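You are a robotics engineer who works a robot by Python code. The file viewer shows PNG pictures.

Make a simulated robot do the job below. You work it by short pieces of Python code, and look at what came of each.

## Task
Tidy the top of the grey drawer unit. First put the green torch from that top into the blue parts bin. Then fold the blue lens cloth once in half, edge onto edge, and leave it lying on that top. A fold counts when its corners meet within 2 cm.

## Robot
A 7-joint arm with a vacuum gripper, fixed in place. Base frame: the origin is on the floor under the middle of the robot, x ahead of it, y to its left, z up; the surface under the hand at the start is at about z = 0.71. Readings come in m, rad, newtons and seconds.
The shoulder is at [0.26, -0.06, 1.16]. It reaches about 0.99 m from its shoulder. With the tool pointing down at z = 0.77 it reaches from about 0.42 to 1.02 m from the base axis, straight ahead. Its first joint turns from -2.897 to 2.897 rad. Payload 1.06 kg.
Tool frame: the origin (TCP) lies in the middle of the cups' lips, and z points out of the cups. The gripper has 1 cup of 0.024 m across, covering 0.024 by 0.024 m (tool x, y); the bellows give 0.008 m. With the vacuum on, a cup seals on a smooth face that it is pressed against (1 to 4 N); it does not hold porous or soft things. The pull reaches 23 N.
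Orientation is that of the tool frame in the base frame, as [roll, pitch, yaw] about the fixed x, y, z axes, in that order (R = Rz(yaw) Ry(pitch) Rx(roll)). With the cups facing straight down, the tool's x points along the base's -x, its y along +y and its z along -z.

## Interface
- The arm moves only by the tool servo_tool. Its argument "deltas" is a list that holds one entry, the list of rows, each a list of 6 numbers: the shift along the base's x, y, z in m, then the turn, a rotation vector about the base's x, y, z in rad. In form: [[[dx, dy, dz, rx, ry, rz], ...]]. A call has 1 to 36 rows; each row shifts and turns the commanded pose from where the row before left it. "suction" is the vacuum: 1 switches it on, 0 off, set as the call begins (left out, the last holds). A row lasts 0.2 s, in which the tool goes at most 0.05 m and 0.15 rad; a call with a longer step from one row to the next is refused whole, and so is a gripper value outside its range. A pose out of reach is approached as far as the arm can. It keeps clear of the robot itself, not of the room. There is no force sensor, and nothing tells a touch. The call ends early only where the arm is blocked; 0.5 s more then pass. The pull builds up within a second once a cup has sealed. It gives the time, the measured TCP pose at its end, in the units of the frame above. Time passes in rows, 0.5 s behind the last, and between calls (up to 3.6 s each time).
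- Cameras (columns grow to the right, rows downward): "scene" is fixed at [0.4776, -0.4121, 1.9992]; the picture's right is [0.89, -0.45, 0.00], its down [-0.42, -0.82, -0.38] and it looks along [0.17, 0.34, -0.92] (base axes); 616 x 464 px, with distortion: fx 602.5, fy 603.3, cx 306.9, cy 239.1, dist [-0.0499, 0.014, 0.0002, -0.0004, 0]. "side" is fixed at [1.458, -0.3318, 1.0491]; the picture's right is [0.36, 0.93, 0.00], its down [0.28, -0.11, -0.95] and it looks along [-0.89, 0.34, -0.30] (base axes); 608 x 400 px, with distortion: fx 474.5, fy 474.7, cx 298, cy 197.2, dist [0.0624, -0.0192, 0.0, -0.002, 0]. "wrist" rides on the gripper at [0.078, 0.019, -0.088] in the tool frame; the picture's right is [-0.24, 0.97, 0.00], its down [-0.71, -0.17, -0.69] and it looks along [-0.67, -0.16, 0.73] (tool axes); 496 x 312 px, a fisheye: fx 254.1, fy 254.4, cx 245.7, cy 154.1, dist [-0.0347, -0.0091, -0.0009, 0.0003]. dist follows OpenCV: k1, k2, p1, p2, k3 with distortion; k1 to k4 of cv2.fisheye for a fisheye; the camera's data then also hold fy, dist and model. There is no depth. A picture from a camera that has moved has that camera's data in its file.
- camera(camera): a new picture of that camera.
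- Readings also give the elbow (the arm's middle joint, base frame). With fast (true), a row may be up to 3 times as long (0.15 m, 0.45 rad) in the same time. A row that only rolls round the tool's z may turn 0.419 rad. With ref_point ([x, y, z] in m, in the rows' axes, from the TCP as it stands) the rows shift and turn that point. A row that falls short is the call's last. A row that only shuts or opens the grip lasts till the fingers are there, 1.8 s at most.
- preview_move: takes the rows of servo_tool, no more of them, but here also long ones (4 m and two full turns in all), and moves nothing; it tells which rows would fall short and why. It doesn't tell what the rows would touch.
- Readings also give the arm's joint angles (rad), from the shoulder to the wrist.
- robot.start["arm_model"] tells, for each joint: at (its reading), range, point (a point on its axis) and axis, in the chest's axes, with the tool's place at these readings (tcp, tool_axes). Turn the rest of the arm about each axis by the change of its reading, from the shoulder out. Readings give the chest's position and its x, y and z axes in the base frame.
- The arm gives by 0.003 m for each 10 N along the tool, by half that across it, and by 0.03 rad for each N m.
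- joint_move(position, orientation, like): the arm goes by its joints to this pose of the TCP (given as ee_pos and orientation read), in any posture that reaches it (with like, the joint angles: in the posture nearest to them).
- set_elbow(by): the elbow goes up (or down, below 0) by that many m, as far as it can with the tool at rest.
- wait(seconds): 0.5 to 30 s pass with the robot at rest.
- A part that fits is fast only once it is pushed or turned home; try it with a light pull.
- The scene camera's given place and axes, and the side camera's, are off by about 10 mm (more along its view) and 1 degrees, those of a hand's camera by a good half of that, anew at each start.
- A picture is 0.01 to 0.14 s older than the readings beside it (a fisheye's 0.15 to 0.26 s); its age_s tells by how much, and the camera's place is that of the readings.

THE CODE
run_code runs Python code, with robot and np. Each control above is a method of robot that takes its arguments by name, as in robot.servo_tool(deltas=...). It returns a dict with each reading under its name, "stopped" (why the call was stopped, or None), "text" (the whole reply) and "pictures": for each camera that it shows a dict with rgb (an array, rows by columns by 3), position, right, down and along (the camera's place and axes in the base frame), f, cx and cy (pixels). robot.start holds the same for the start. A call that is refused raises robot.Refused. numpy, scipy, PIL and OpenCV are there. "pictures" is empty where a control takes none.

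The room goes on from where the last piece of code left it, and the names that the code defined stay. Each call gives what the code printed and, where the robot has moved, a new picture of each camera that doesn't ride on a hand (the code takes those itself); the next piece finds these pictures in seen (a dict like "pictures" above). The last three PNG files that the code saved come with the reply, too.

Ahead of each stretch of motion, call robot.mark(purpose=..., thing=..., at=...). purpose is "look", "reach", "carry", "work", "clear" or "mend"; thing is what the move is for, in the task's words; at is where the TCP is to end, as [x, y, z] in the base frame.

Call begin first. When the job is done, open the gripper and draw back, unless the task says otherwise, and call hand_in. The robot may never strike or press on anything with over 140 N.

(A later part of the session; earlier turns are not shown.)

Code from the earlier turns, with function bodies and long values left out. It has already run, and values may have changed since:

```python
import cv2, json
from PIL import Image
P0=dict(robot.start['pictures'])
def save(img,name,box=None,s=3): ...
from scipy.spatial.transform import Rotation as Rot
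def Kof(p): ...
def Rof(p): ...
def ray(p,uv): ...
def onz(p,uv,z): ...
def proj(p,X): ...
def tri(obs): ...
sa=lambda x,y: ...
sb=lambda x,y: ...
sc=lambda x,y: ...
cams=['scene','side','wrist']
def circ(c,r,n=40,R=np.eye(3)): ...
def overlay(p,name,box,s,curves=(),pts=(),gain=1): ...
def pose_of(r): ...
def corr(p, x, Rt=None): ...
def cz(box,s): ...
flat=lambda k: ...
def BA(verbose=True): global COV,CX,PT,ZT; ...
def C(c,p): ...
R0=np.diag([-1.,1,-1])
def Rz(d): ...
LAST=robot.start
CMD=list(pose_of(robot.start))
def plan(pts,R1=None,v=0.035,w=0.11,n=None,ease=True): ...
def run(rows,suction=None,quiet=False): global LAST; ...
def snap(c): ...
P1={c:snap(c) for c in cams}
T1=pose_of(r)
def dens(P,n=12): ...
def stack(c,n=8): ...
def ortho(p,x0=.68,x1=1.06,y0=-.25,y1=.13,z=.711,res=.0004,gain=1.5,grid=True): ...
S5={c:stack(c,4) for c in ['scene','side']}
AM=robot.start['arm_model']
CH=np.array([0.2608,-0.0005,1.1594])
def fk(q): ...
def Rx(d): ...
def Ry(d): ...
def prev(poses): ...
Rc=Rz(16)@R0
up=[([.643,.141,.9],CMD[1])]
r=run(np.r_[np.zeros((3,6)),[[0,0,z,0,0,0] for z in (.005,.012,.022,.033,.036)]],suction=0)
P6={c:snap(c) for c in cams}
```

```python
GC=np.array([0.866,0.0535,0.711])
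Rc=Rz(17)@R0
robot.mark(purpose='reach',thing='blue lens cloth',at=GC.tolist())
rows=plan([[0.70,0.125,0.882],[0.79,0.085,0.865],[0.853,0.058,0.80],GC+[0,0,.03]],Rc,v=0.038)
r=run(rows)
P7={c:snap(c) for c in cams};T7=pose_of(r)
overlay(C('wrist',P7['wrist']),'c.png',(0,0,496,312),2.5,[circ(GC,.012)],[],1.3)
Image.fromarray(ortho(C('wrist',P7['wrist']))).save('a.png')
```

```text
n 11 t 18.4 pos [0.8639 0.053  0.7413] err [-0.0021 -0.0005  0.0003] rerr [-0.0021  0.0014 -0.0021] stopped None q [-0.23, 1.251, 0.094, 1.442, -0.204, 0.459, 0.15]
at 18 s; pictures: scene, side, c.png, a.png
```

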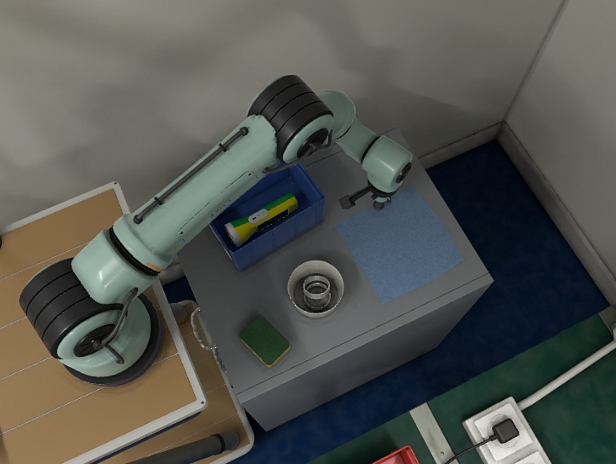

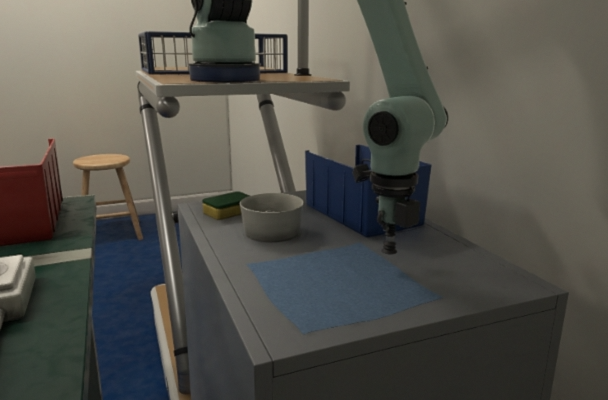

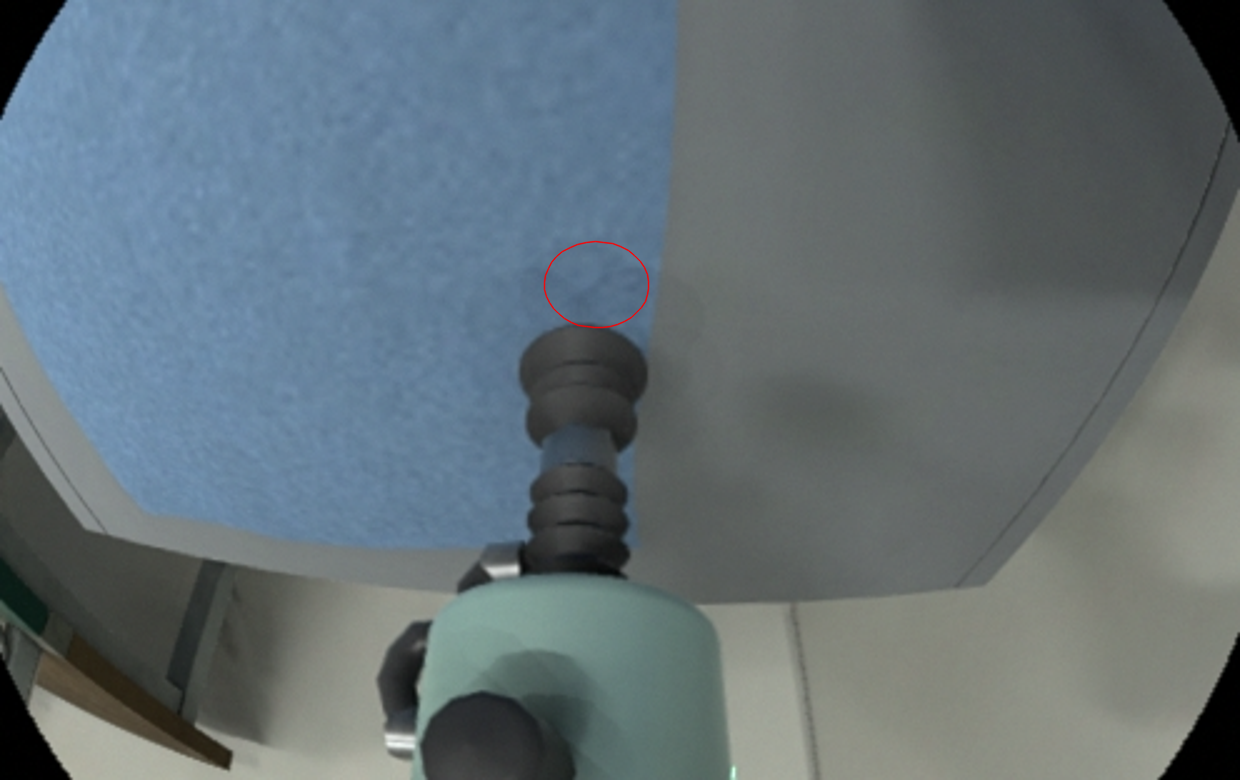

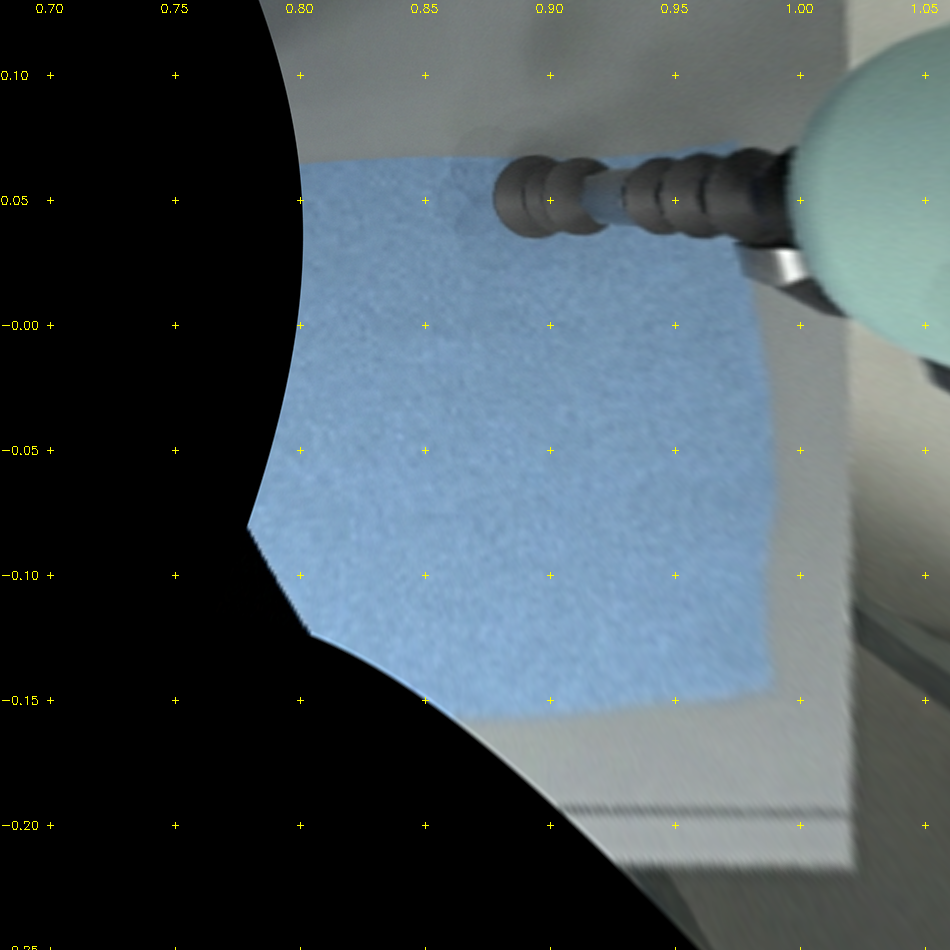

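```python
robot.mark(purpose='reach',thing='blue lens cloth',at=[.8665,.0545,.711])
d=np.array([.867,.055,.709])-CMD[0]
fr=np.array([.33,.33,.18,.1,.06,0,0,0,0])
r=run(np.c_[np.outer(fr,d),np.zeros((len(fr),3))],suction=1)
P8={c:snap(c) for c in cams};T8=pose_of(r)
overlay(C('wrist',P8['wrist']),'c.png',(0,0,496,312),2.5,[],[],1.3)
overlay(C('side',P8['side']),'b.png',(235,200,455,345),5,[],[],2)
```

```text
n 9 t 20.2 pos [0.8642 0.0543 0.7113] err [-0.0028 -0.0007  0.0023] rerr [-0.004   0.0009 -0.0021] stopped None q [-0.237, 1.319, 0.093, 1.388, -0.213, 0.445, 0.157]
at 21 s; pictures: scene, side, c.png, b.png
```

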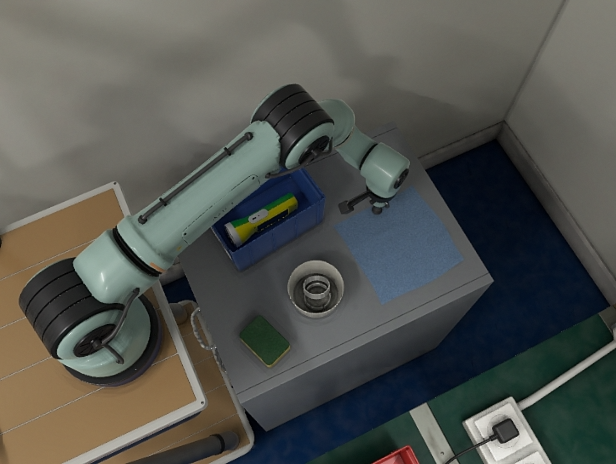

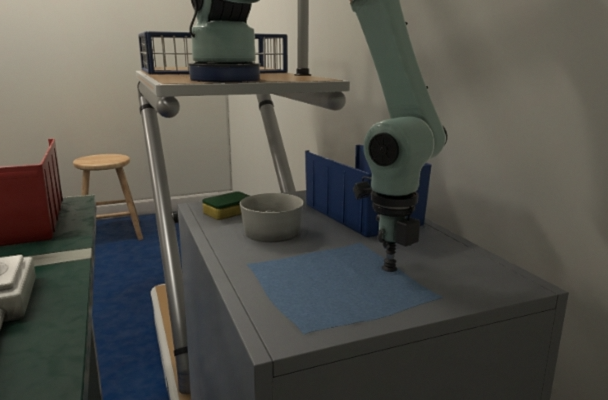

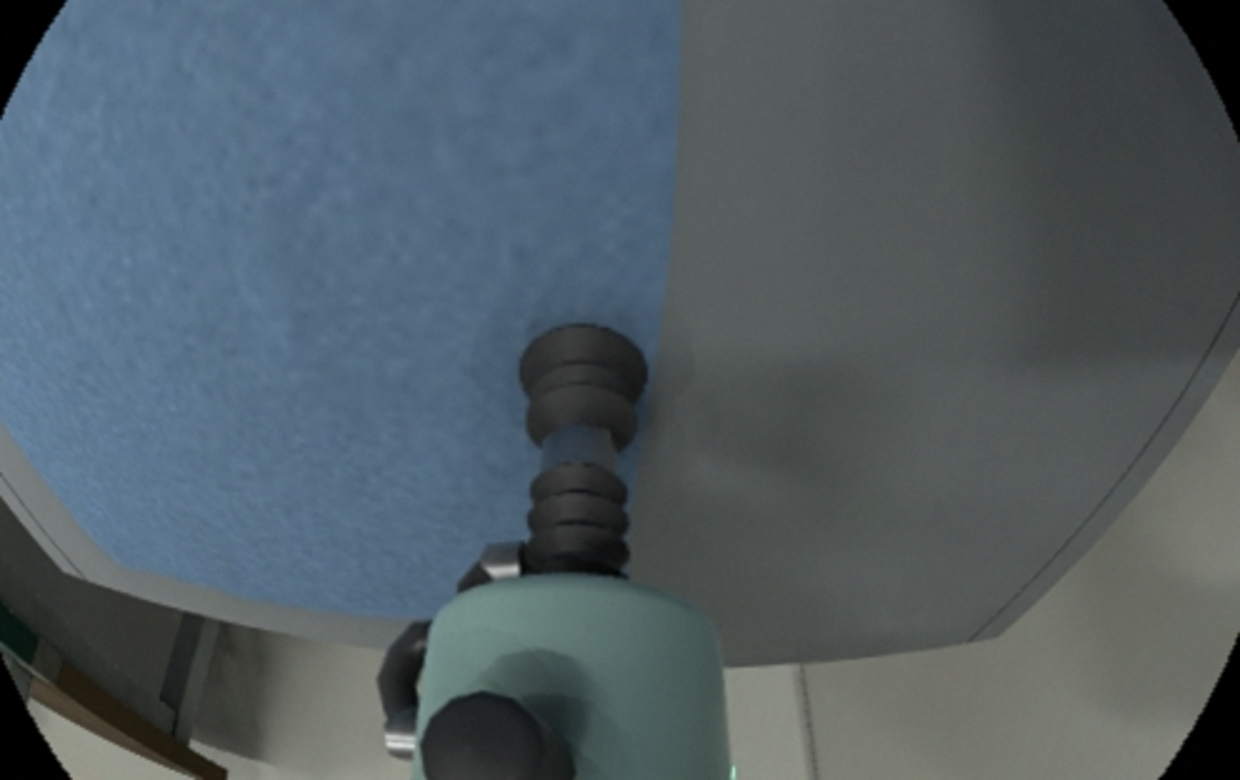

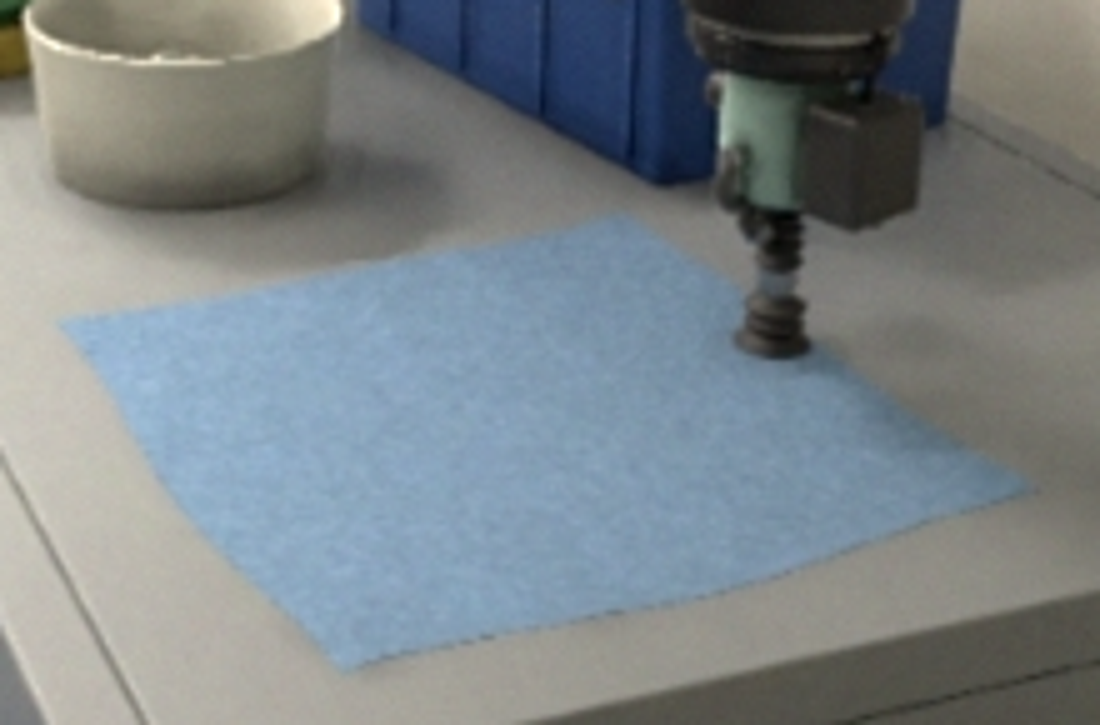

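```python
robot.mark(purpose='work',thing='blue lens cloth',at=[.867,.051,.734])
r=run([[0,0,.003,0,0,0],[0,-.0005,.005,.02,0,0],[0,-.0015,.008,.06,0,0],[0,-.002,.009,.07,0,0]])
P9={c:snap(c) for c in cams};T9=pose_of(r)
overlay(C('wrist',P9['wrist']),'c.png',(0,0,496,312),2.5,[],[],1.3)
overlay(C('side',P9['side']),'b.png',(235,200,455,345),5,[],[],2)
```

```text
n 4 t 22.0 pos [0.8651 0.0511 0.7351] err [-0.0019  0.0001  0.0011] rerr [ 0.0057 -0.0048  0.0052] stopped None q [-0.086, 1.262, 0.239, 1.447, -0.187, 0.419, 0.024]
at 22 s; pictures: scene, side, c.png, b.png
```

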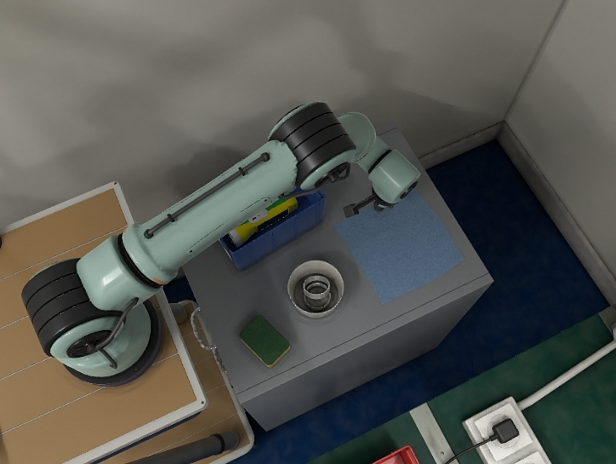

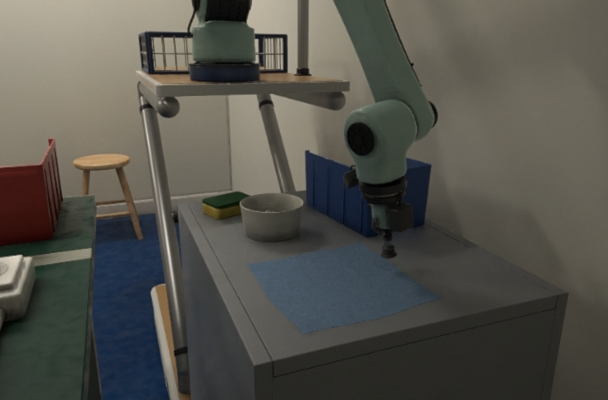

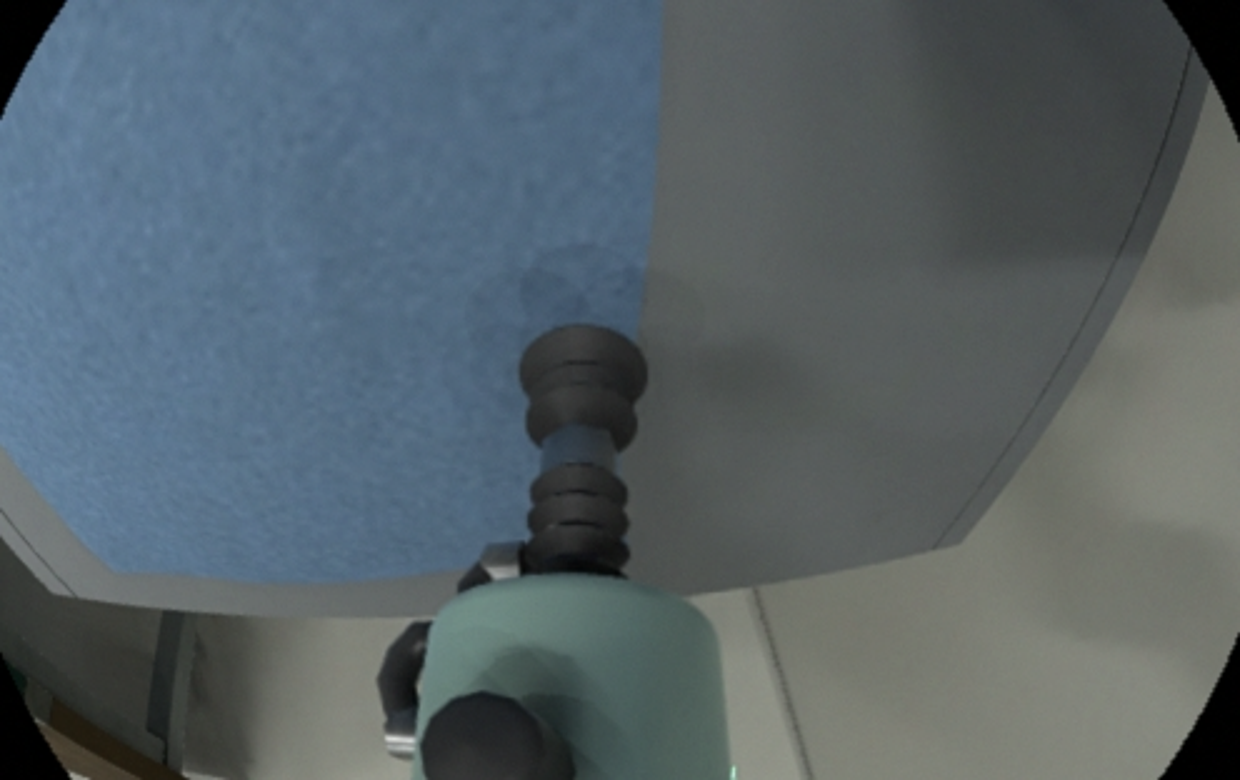

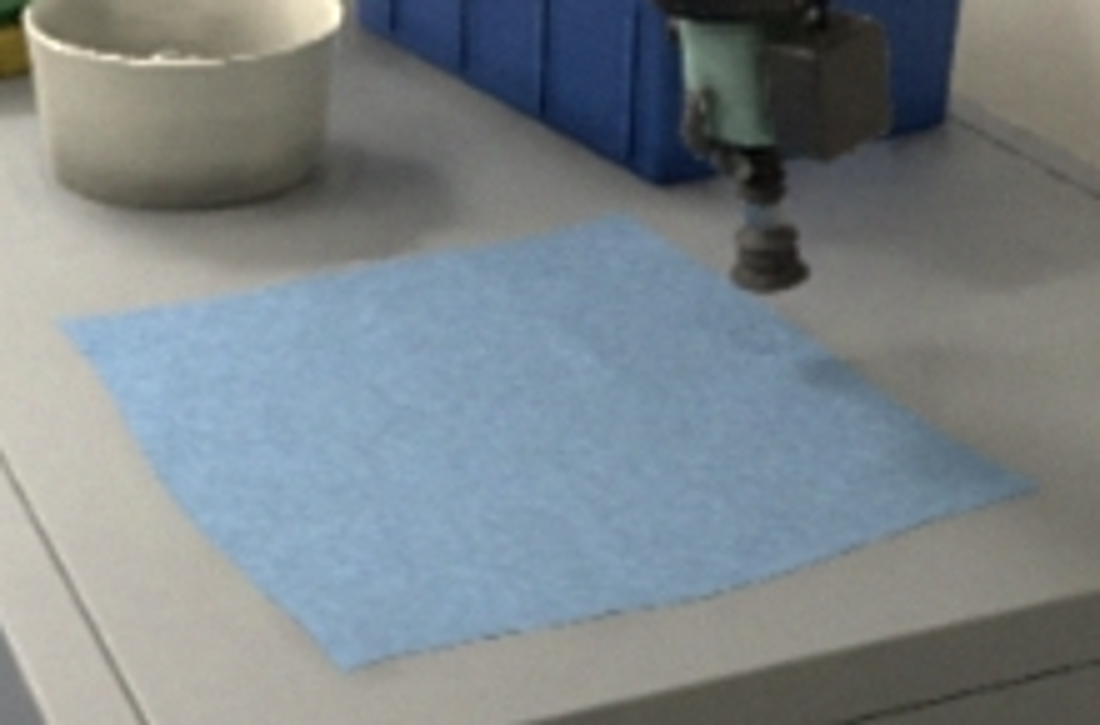

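```python
import time,shutil,os
print(os.cpu_count())
try:
    import numba;print('numba',numba.__version__)
except Exception as e: print(e)
print([shutil.which(k) for k in ('gcc','cc','g++','clang')])
save(np.clip(P0['scene']['rgb']*1.5,0,255),'a.png',(300,280,616,464),4)
save(np.clip(P0['side']['rgb']*1.5,0,255),'b.png',(0,120,280,400),4)
save(np.clip(P0['wrist']['rgb']*1.5,0,255),'c.png',(0,0,200,312),4)
```

```text
2
No module named 'numba'
[None, None, None, None]
at 22 s; pictures: a.png, b.png, c.png
```

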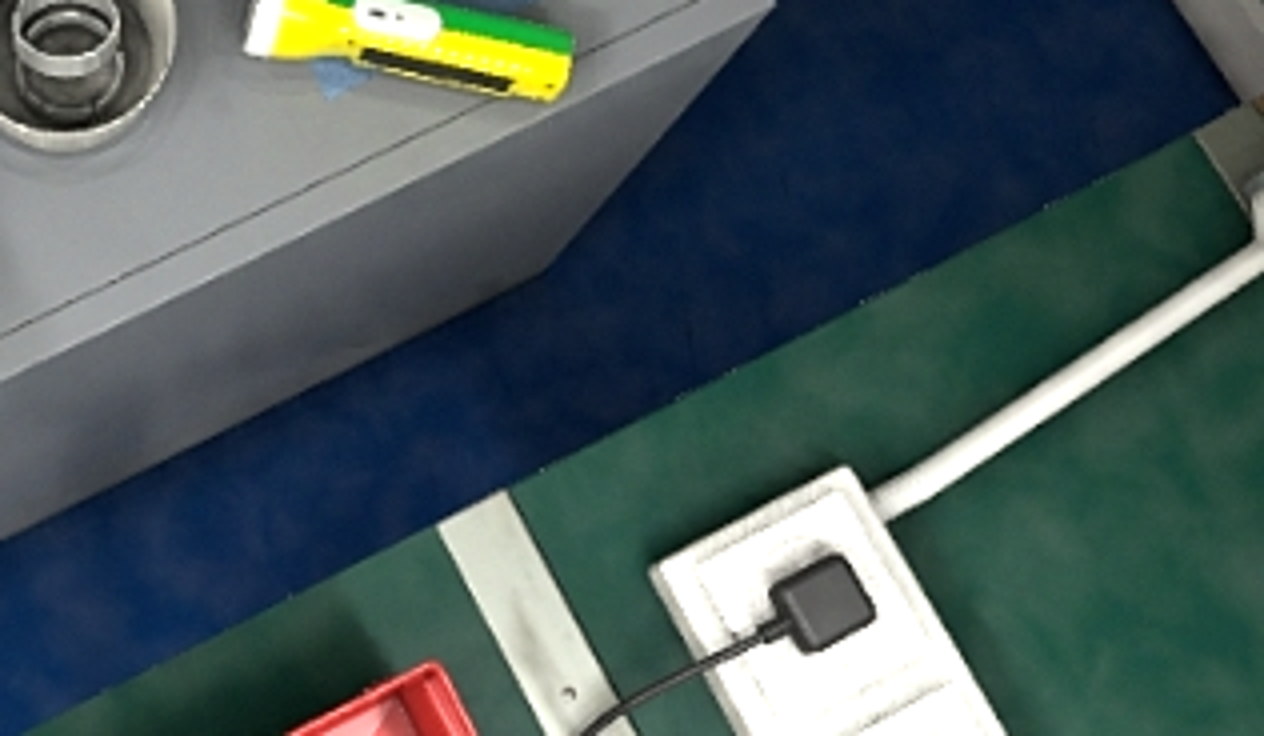

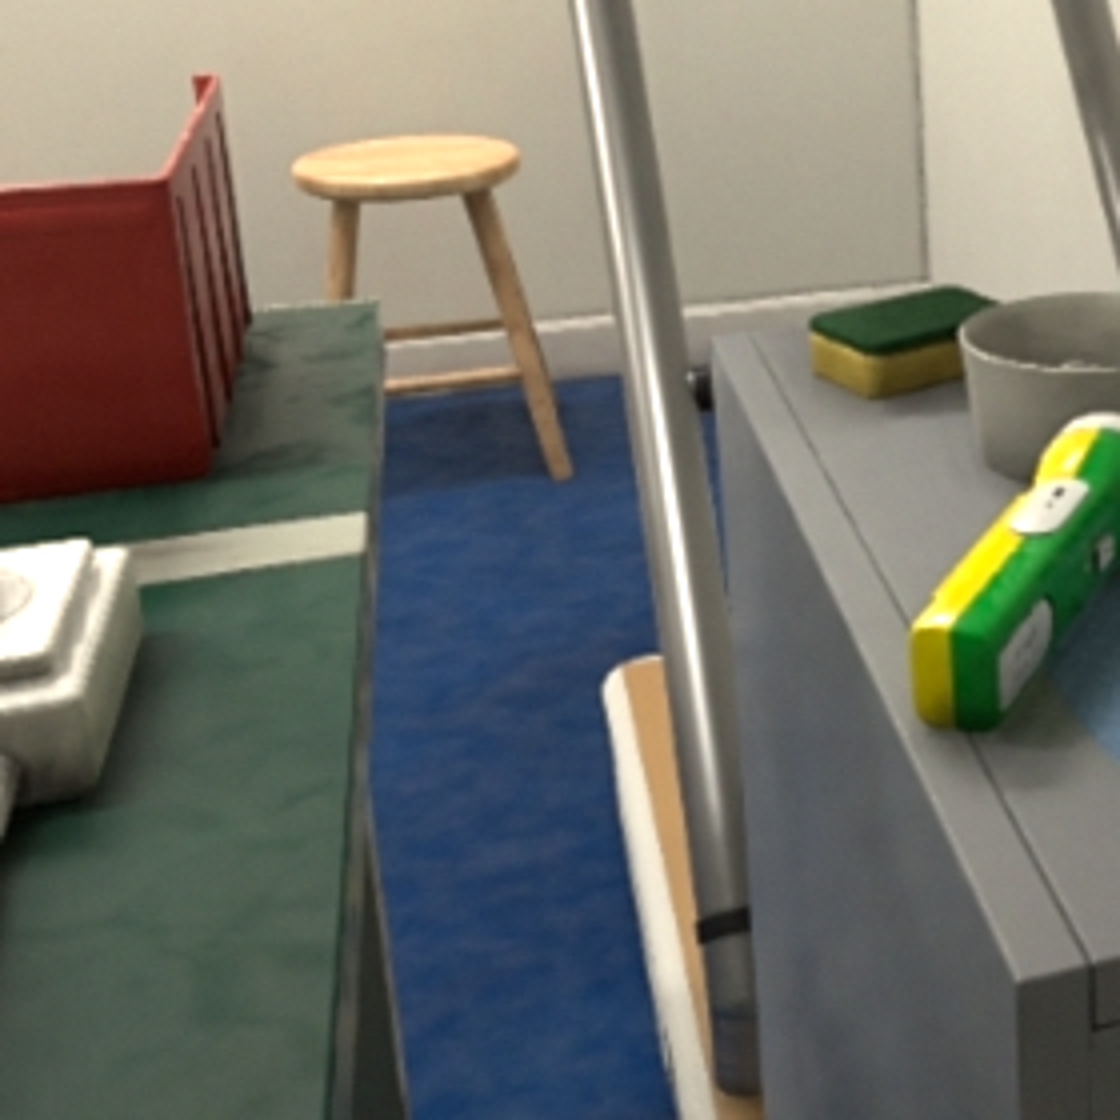

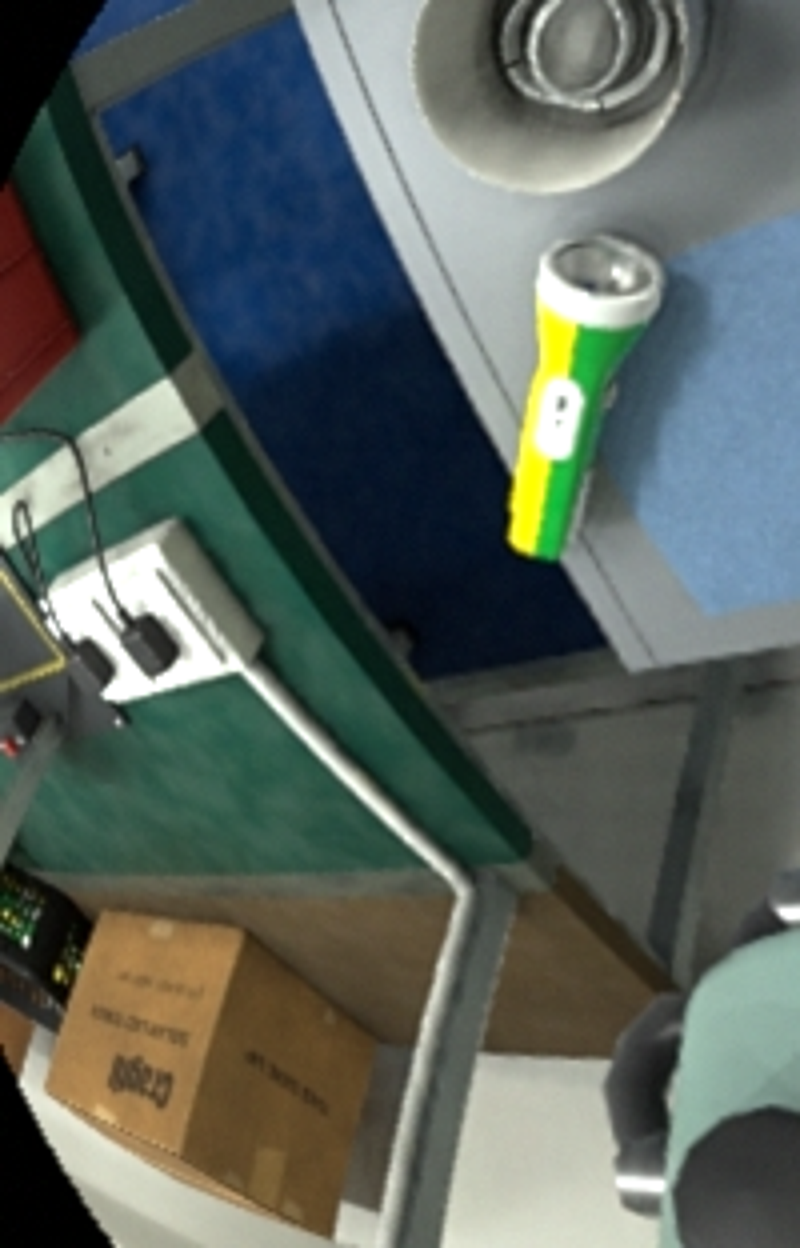

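```python
A_=cz((300,280),4);B_=cz((0,120),4);C_=cz((0,0),4)
Sc,Sd,W0=C('scene',P0['scene']),C('side',P0['side']),C('wrist',P0['wrist'])
for n,ob in {'tape-x':[(Sc,A_(436,525)),(Sd,B_(365,513)),(W0,C_(168,377))],'tape+x':[(Sc,A_(506,489)),(Sd,B_(363,552)),(W0,C_(197,430))],
 'socket top -x+y':[(Sc,A_(650,568)),(Sd,B_(130,548)),(W0,C_(172,520))],'socket top +x+y':[(Sc,A_(848,464)),(W0,C_(243,665))],
 'crate':[(Sc,A_(438,659)),(Sd,B_(166,178))],'bench far':[(Sc,A_(1195,134)),(W0,C_(528,860))]}.items(): print(n,tri(ob))
print('bowl',[onz(Sc,sa(*q),.77) for q in [(446,625),(645,625),(546,525),(546,727)]])
print(tri([(Sc,sa(546,626)),(Sd,sb(305,248))]))
# did the cloth move at all in the trial?
a=ortho(C('scene',S5['scene']),grid=False);b=ortho(C('scene',stack('scene',4)),grid=False)
Image.fromarray(np.hstack([a[:,150:850],b[:,150:850]])).save('a.png')
overlay(C('side',P7['side']),'b.png',(330,80,470,270),6,[],[T7[0]+[0,0,h] for h in (0,.025,.05,.075,.1,.125,.15,.198)],2)
overlay(C('side',P1['side']),'c.png',(190,20,350,240),5,[],[T1[0]-T1[1][:,2]*h for h in (0,.025,.05,.075,.1,.125,.15,.198)],2)
```

```text
tape-x (array([ 0.703 , -0.3805,  0.7499]), [0.0004866010046597591, 9.821110605821805e-05, 0.0004824869498607323])
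tape+x (array([ 0.7422, -0.3807,  0.7506]), [0.00045706285525944643, 0.0004694507889652858, 0.0006660251884576194])
socket top -x+y (array([ 0.7813, -0.4429,  0.7717]), [0.00281108266579782, 0.007833815129682637, 0.009129133811421889])
socket top +x+y (array([ 0.892 , -0.4463,  0.7823]), [0.0015517807187640112, 0.0015517807187642521])
crate (array([ 0.6516, -0.4346,  0.8747]), [0.0004262417191728937, 0.00042624171917284725])
bench far (array([ 1.1678, -0.3845,  0.7458]), [0.0016142859223255348, 0.001614285922325385])
bowl [array([ 0.5904, -0.0475,  0.77  ]), array([ 0.6989, -0.1002,  0.77  ]), array([ 0.6733, -0.0161,  0.77  ]), array([ 0.617 , -0.1309,  0.77  ])]
(array([ 0.6453, -0.0722,  0.769 ]), [0.002053601449737728, 0.0020536014497377357])
at 22 s; pictures: a.png, b.png, c.png
```

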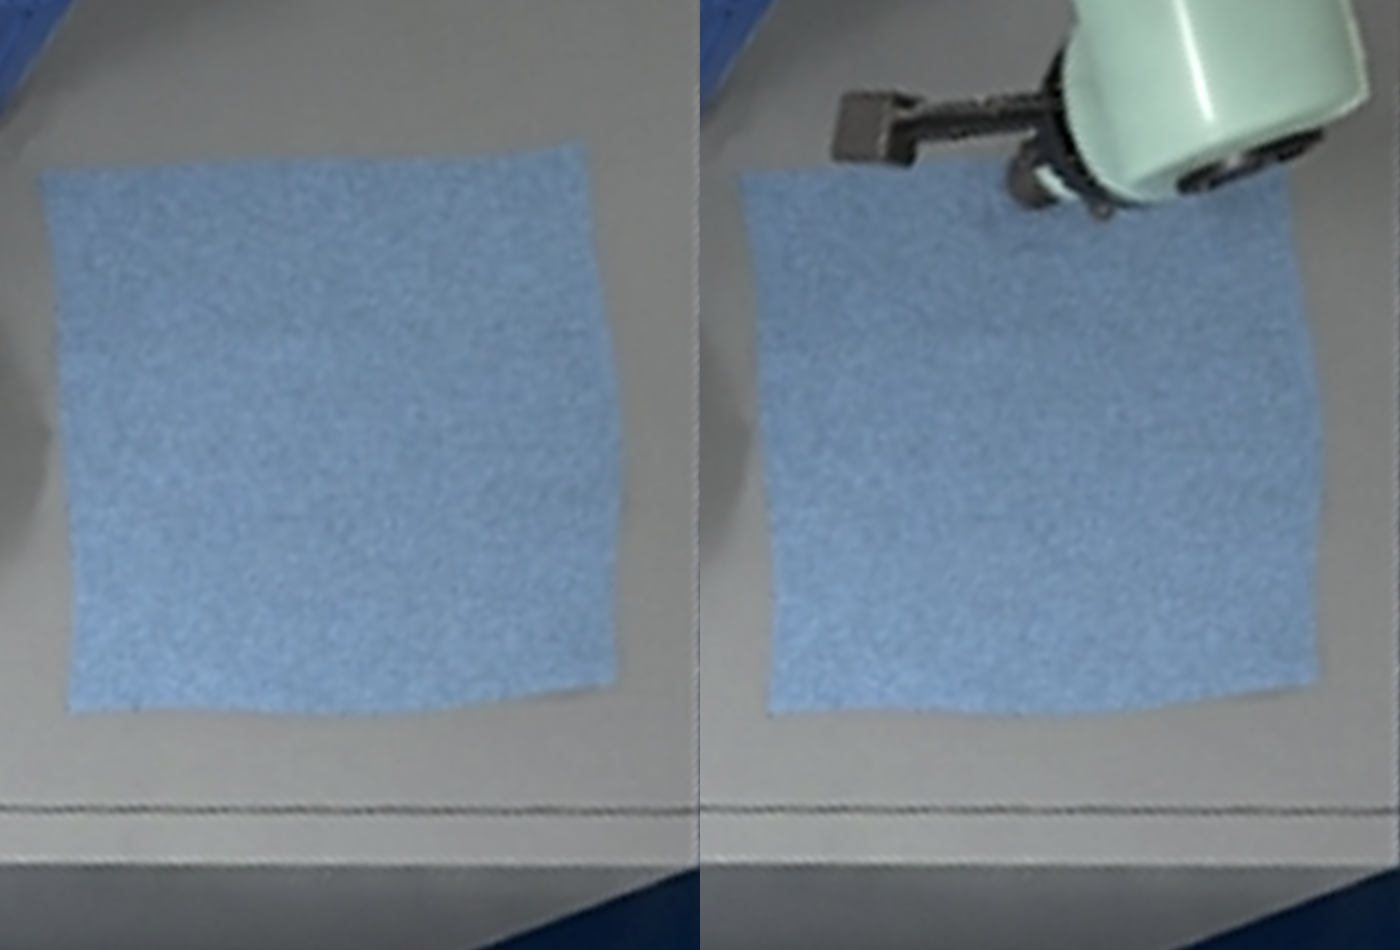

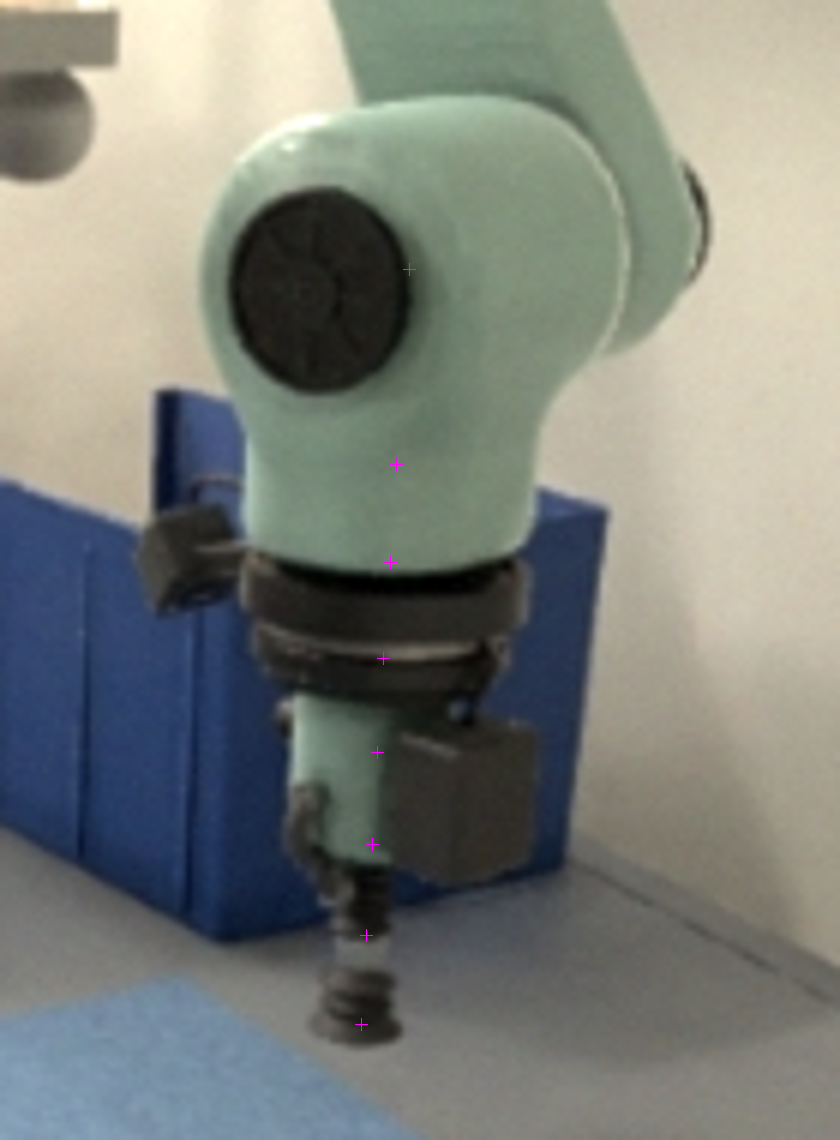

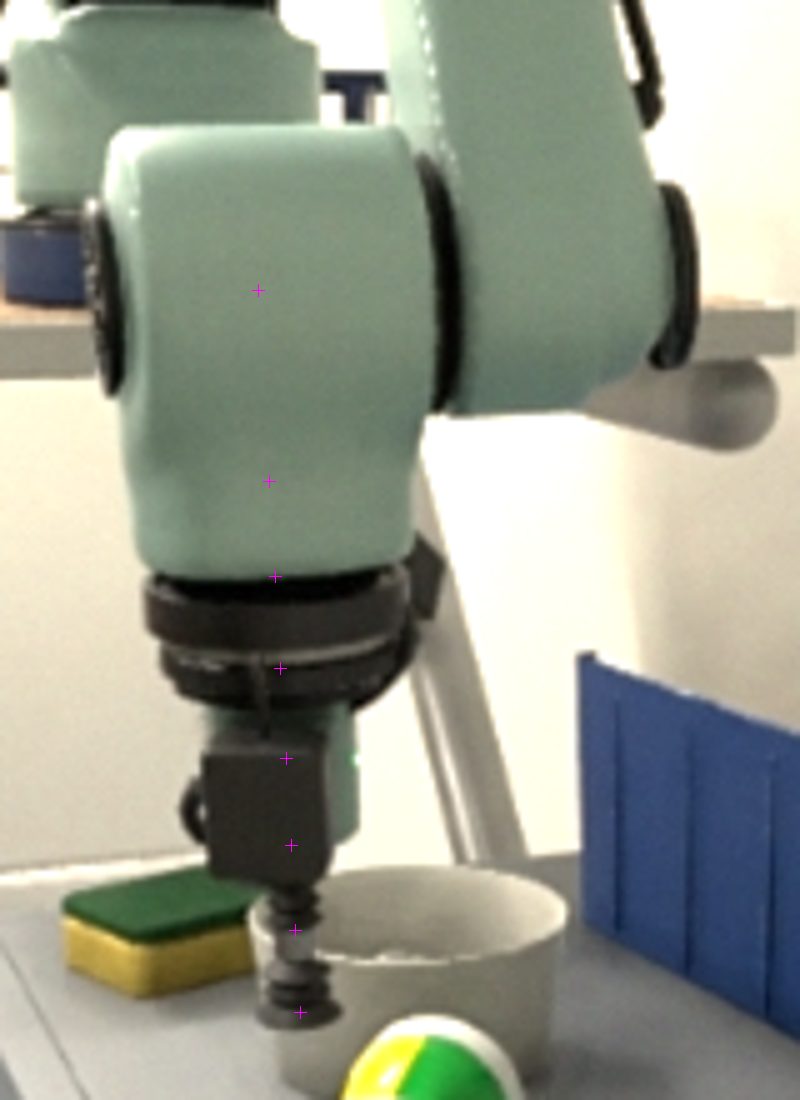

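```python
robot.mark(purpose='reach',thing='blue lens cloth',at=[.877,-.075,.711])
rows=plan([[.872,0.0,.738],[.878,-.062,.728],[.879,-.074,.716]],Rc,v=.03)
rows=np.r_[rows,[[0,0,-.004,0,0,0],[0,0,-.0022,0,0,0]]]
r=run(rows,suction=0)
Pa=snap('wrist')
robot.mark(purpose='work',thing='blue lens cloth',at=[.877,-.19,.711])
r=run([[0,-y,0,0,0,-.01] for y in (.005,.008,.009,.008)])
P10={c:snap(c) for c in cams};T10=pose_of(r)
Image.fromarray(np.hstack([ortho(C('wrist',Pa),res=.0006),ortho(C('wrist',P10['wrist']),res=.0006)])).save('a.png')
overlay(C('side',P10['side']),'b.png',(215,200,455,345),5,[],[PT[k] for k in PT if k.startswith('cloth')],2)
```

```text
n 8 t 24.0 pos [ 0.8783 -0.0753  0.7123] err [-0.0007 -0.0013  0.0025] rerr [0.0053 0.0016 0.0029] stopped None q [-0.009, 1.318, 0.117, 1.395, -0.258, 0.443, -0.028]
n 4 t 25.2 pos [ 0.8774 -0.1045  0.7099] err [-0.0016 -0.0005  0.0001] rerr [ 0.0018 -0.0006  0.0019] stopped None q [0.038, 1.323, 0.113, 1.386, -0.253, 0.445, -0.038]
at 25 s; pictures: scene, side, a.png, b.png
```

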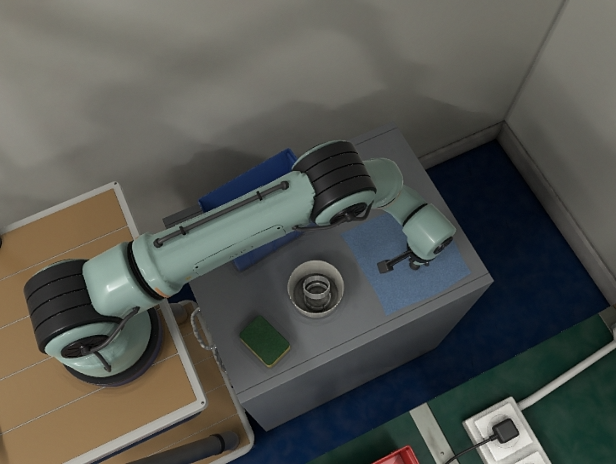

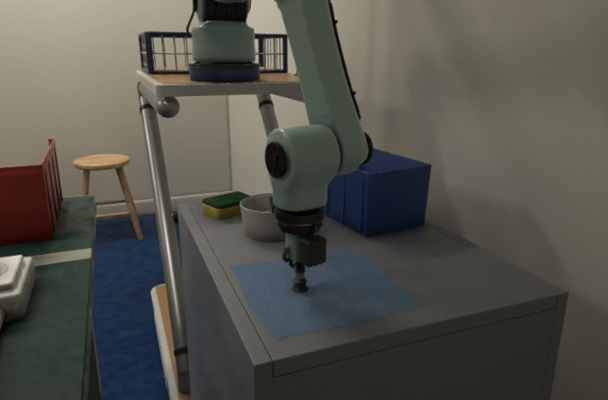

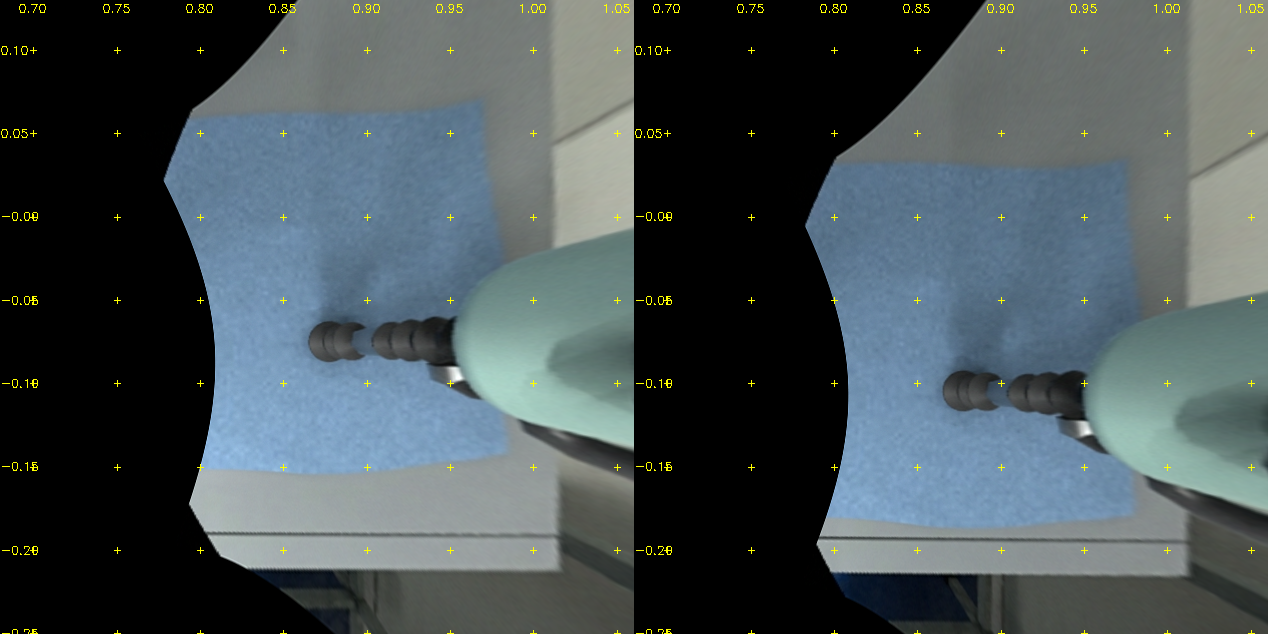

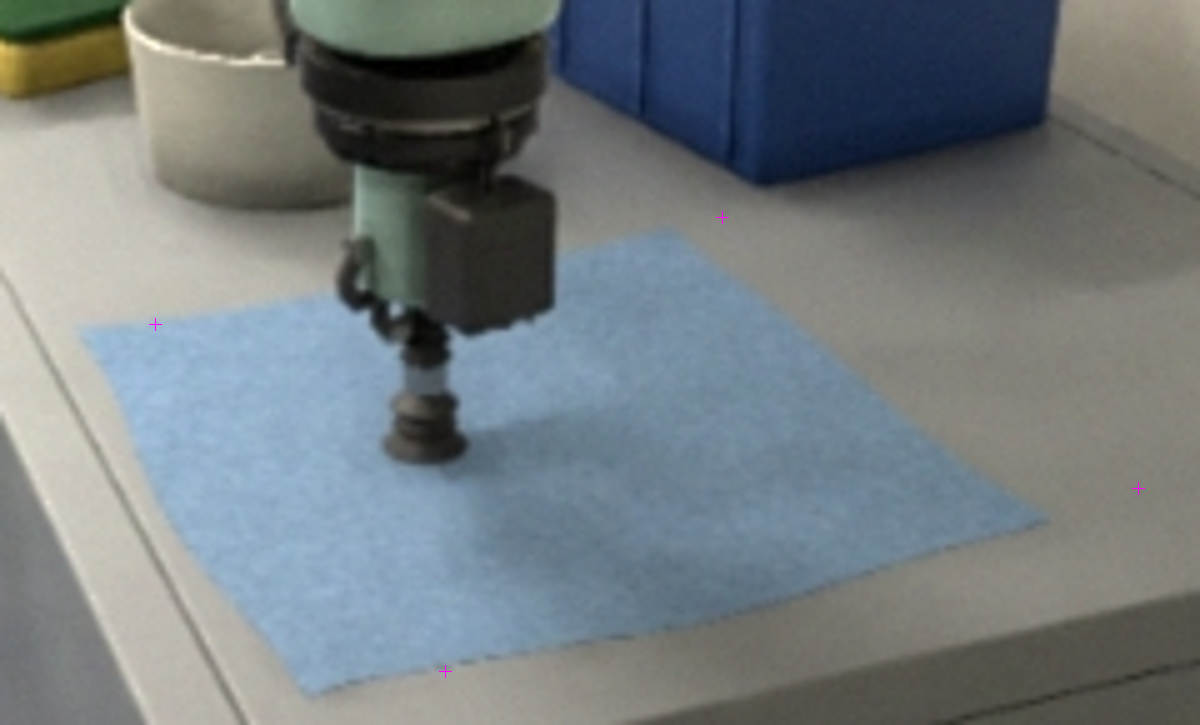

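```python
Pb=stack('wrist',3)
ims=[ortho(C('wrist',p),x0=.78,x1=1.06,y0=-.26,y1=.28,z=.71,res=.0006) for p in (P7['wrist'],P8['wrist'],Pb)]
top=np.array([PT[k] for k in ['top-x-y','top+x-y','top+x+y','top-x+y']])
for im in ims:
    cv2.polylines(im,[np.round(np.c_[(top[:,0]-.78)/.0006,(.28-top[:,1])/.0006]).astype(np.int32)],False,(255,0,0),1)
Image.fromarray(np.hstack(ims)).save('a.png')
overlay(C('side',P8['side']),'b.png',(360,230,420,290),12,[circ(T8[0],.012,R=T8[1])],[],2)
overlay(C('side',P10['side']),'c.png',(270,250,330,310),12,[circ(T10[0],.012,R=T10[1])],[],2)
print(fk(LAST['joint angles'])[0],LAST['ee_pos'],LAST['chest position'])
```

```text
[ 0.8758 -0.1053  0.7118] [0.8774, -0.1045, 0.7099] [0.2615, -0.0011, 1.1578]
at 25 s; pictures: a.png, b.png, c.png
```

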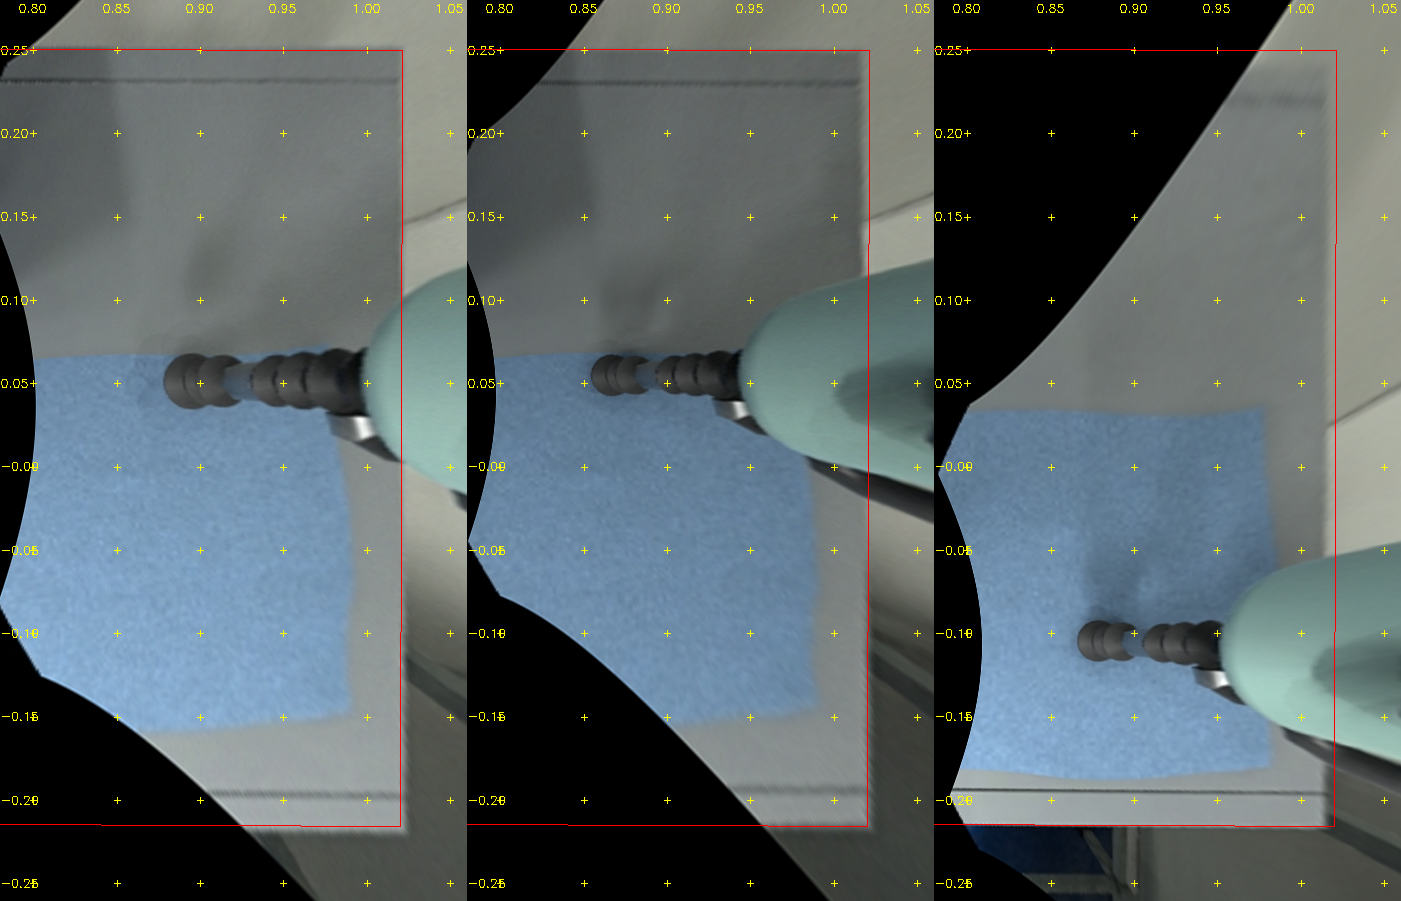

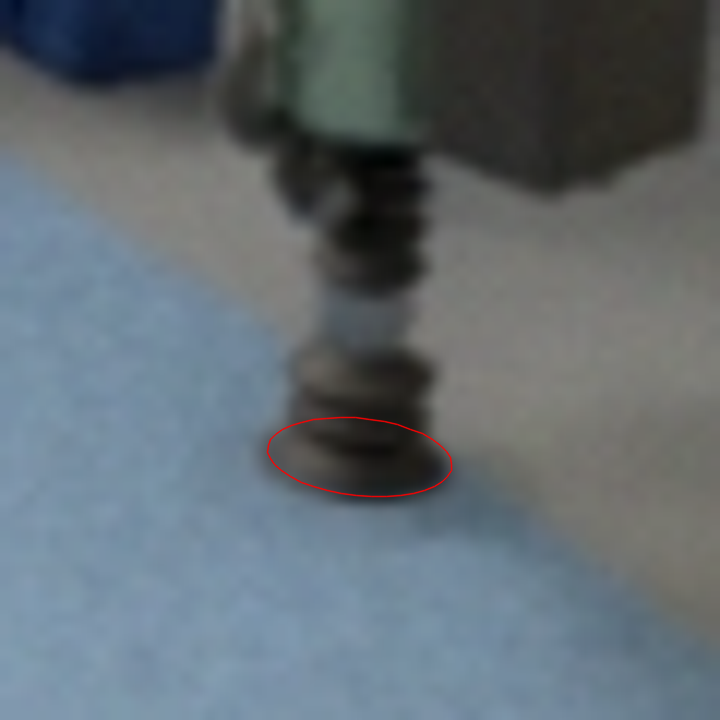

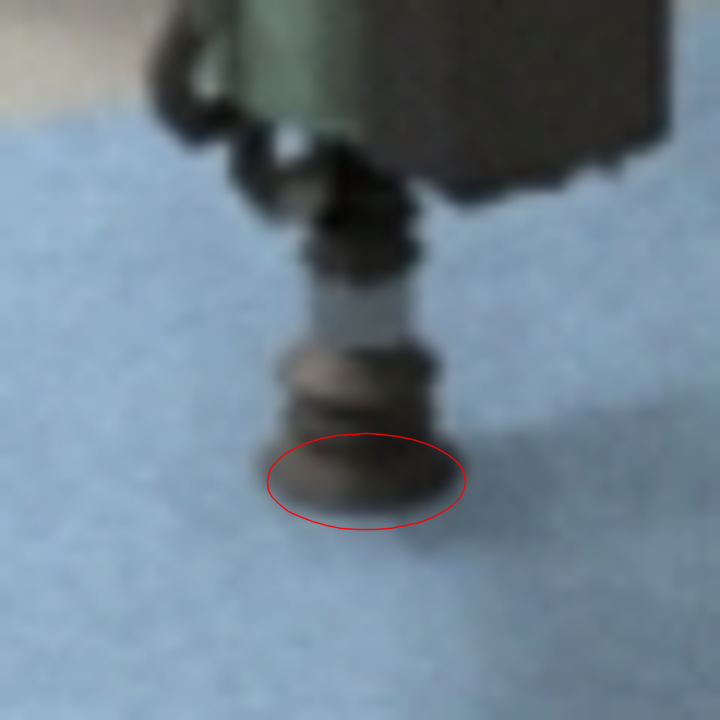

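```python
robot.mark(purpose='work',thing='blue lens cloth',at=[.877,-.17,.711])
r=run([[0,-y,0,0,0,0] for y in (.006,.011,.013,.013,.012,.008,.003)])
P11={c:stack(c,3) for c in cams};T11=pose_of(r)
overlay(C('wrist',P11['wrist']),'c.png',(0,0,496,312),2.5,[],[],1.3)
overlay(C('side',P11['side']),'b.png',(180,220,400,380),6,[],[],2)
overlay(C('scene',P11['scene']),'a.png',(340,220,510,360),7,[],[],1.6)
```

```text
n 7 t 26.8 pos [ 0.877  -0.1702  0.7106] err [-0.002  -0.0002  0.0008] rerr [ 0.0037 -0.0001  0.0019] stopped None q [0.154, 1.33, 0.131, 1.36, -0.279, 0.466, -0.131]
at 27 s; pictures: scene, side, c.png, b.png, a.png
```

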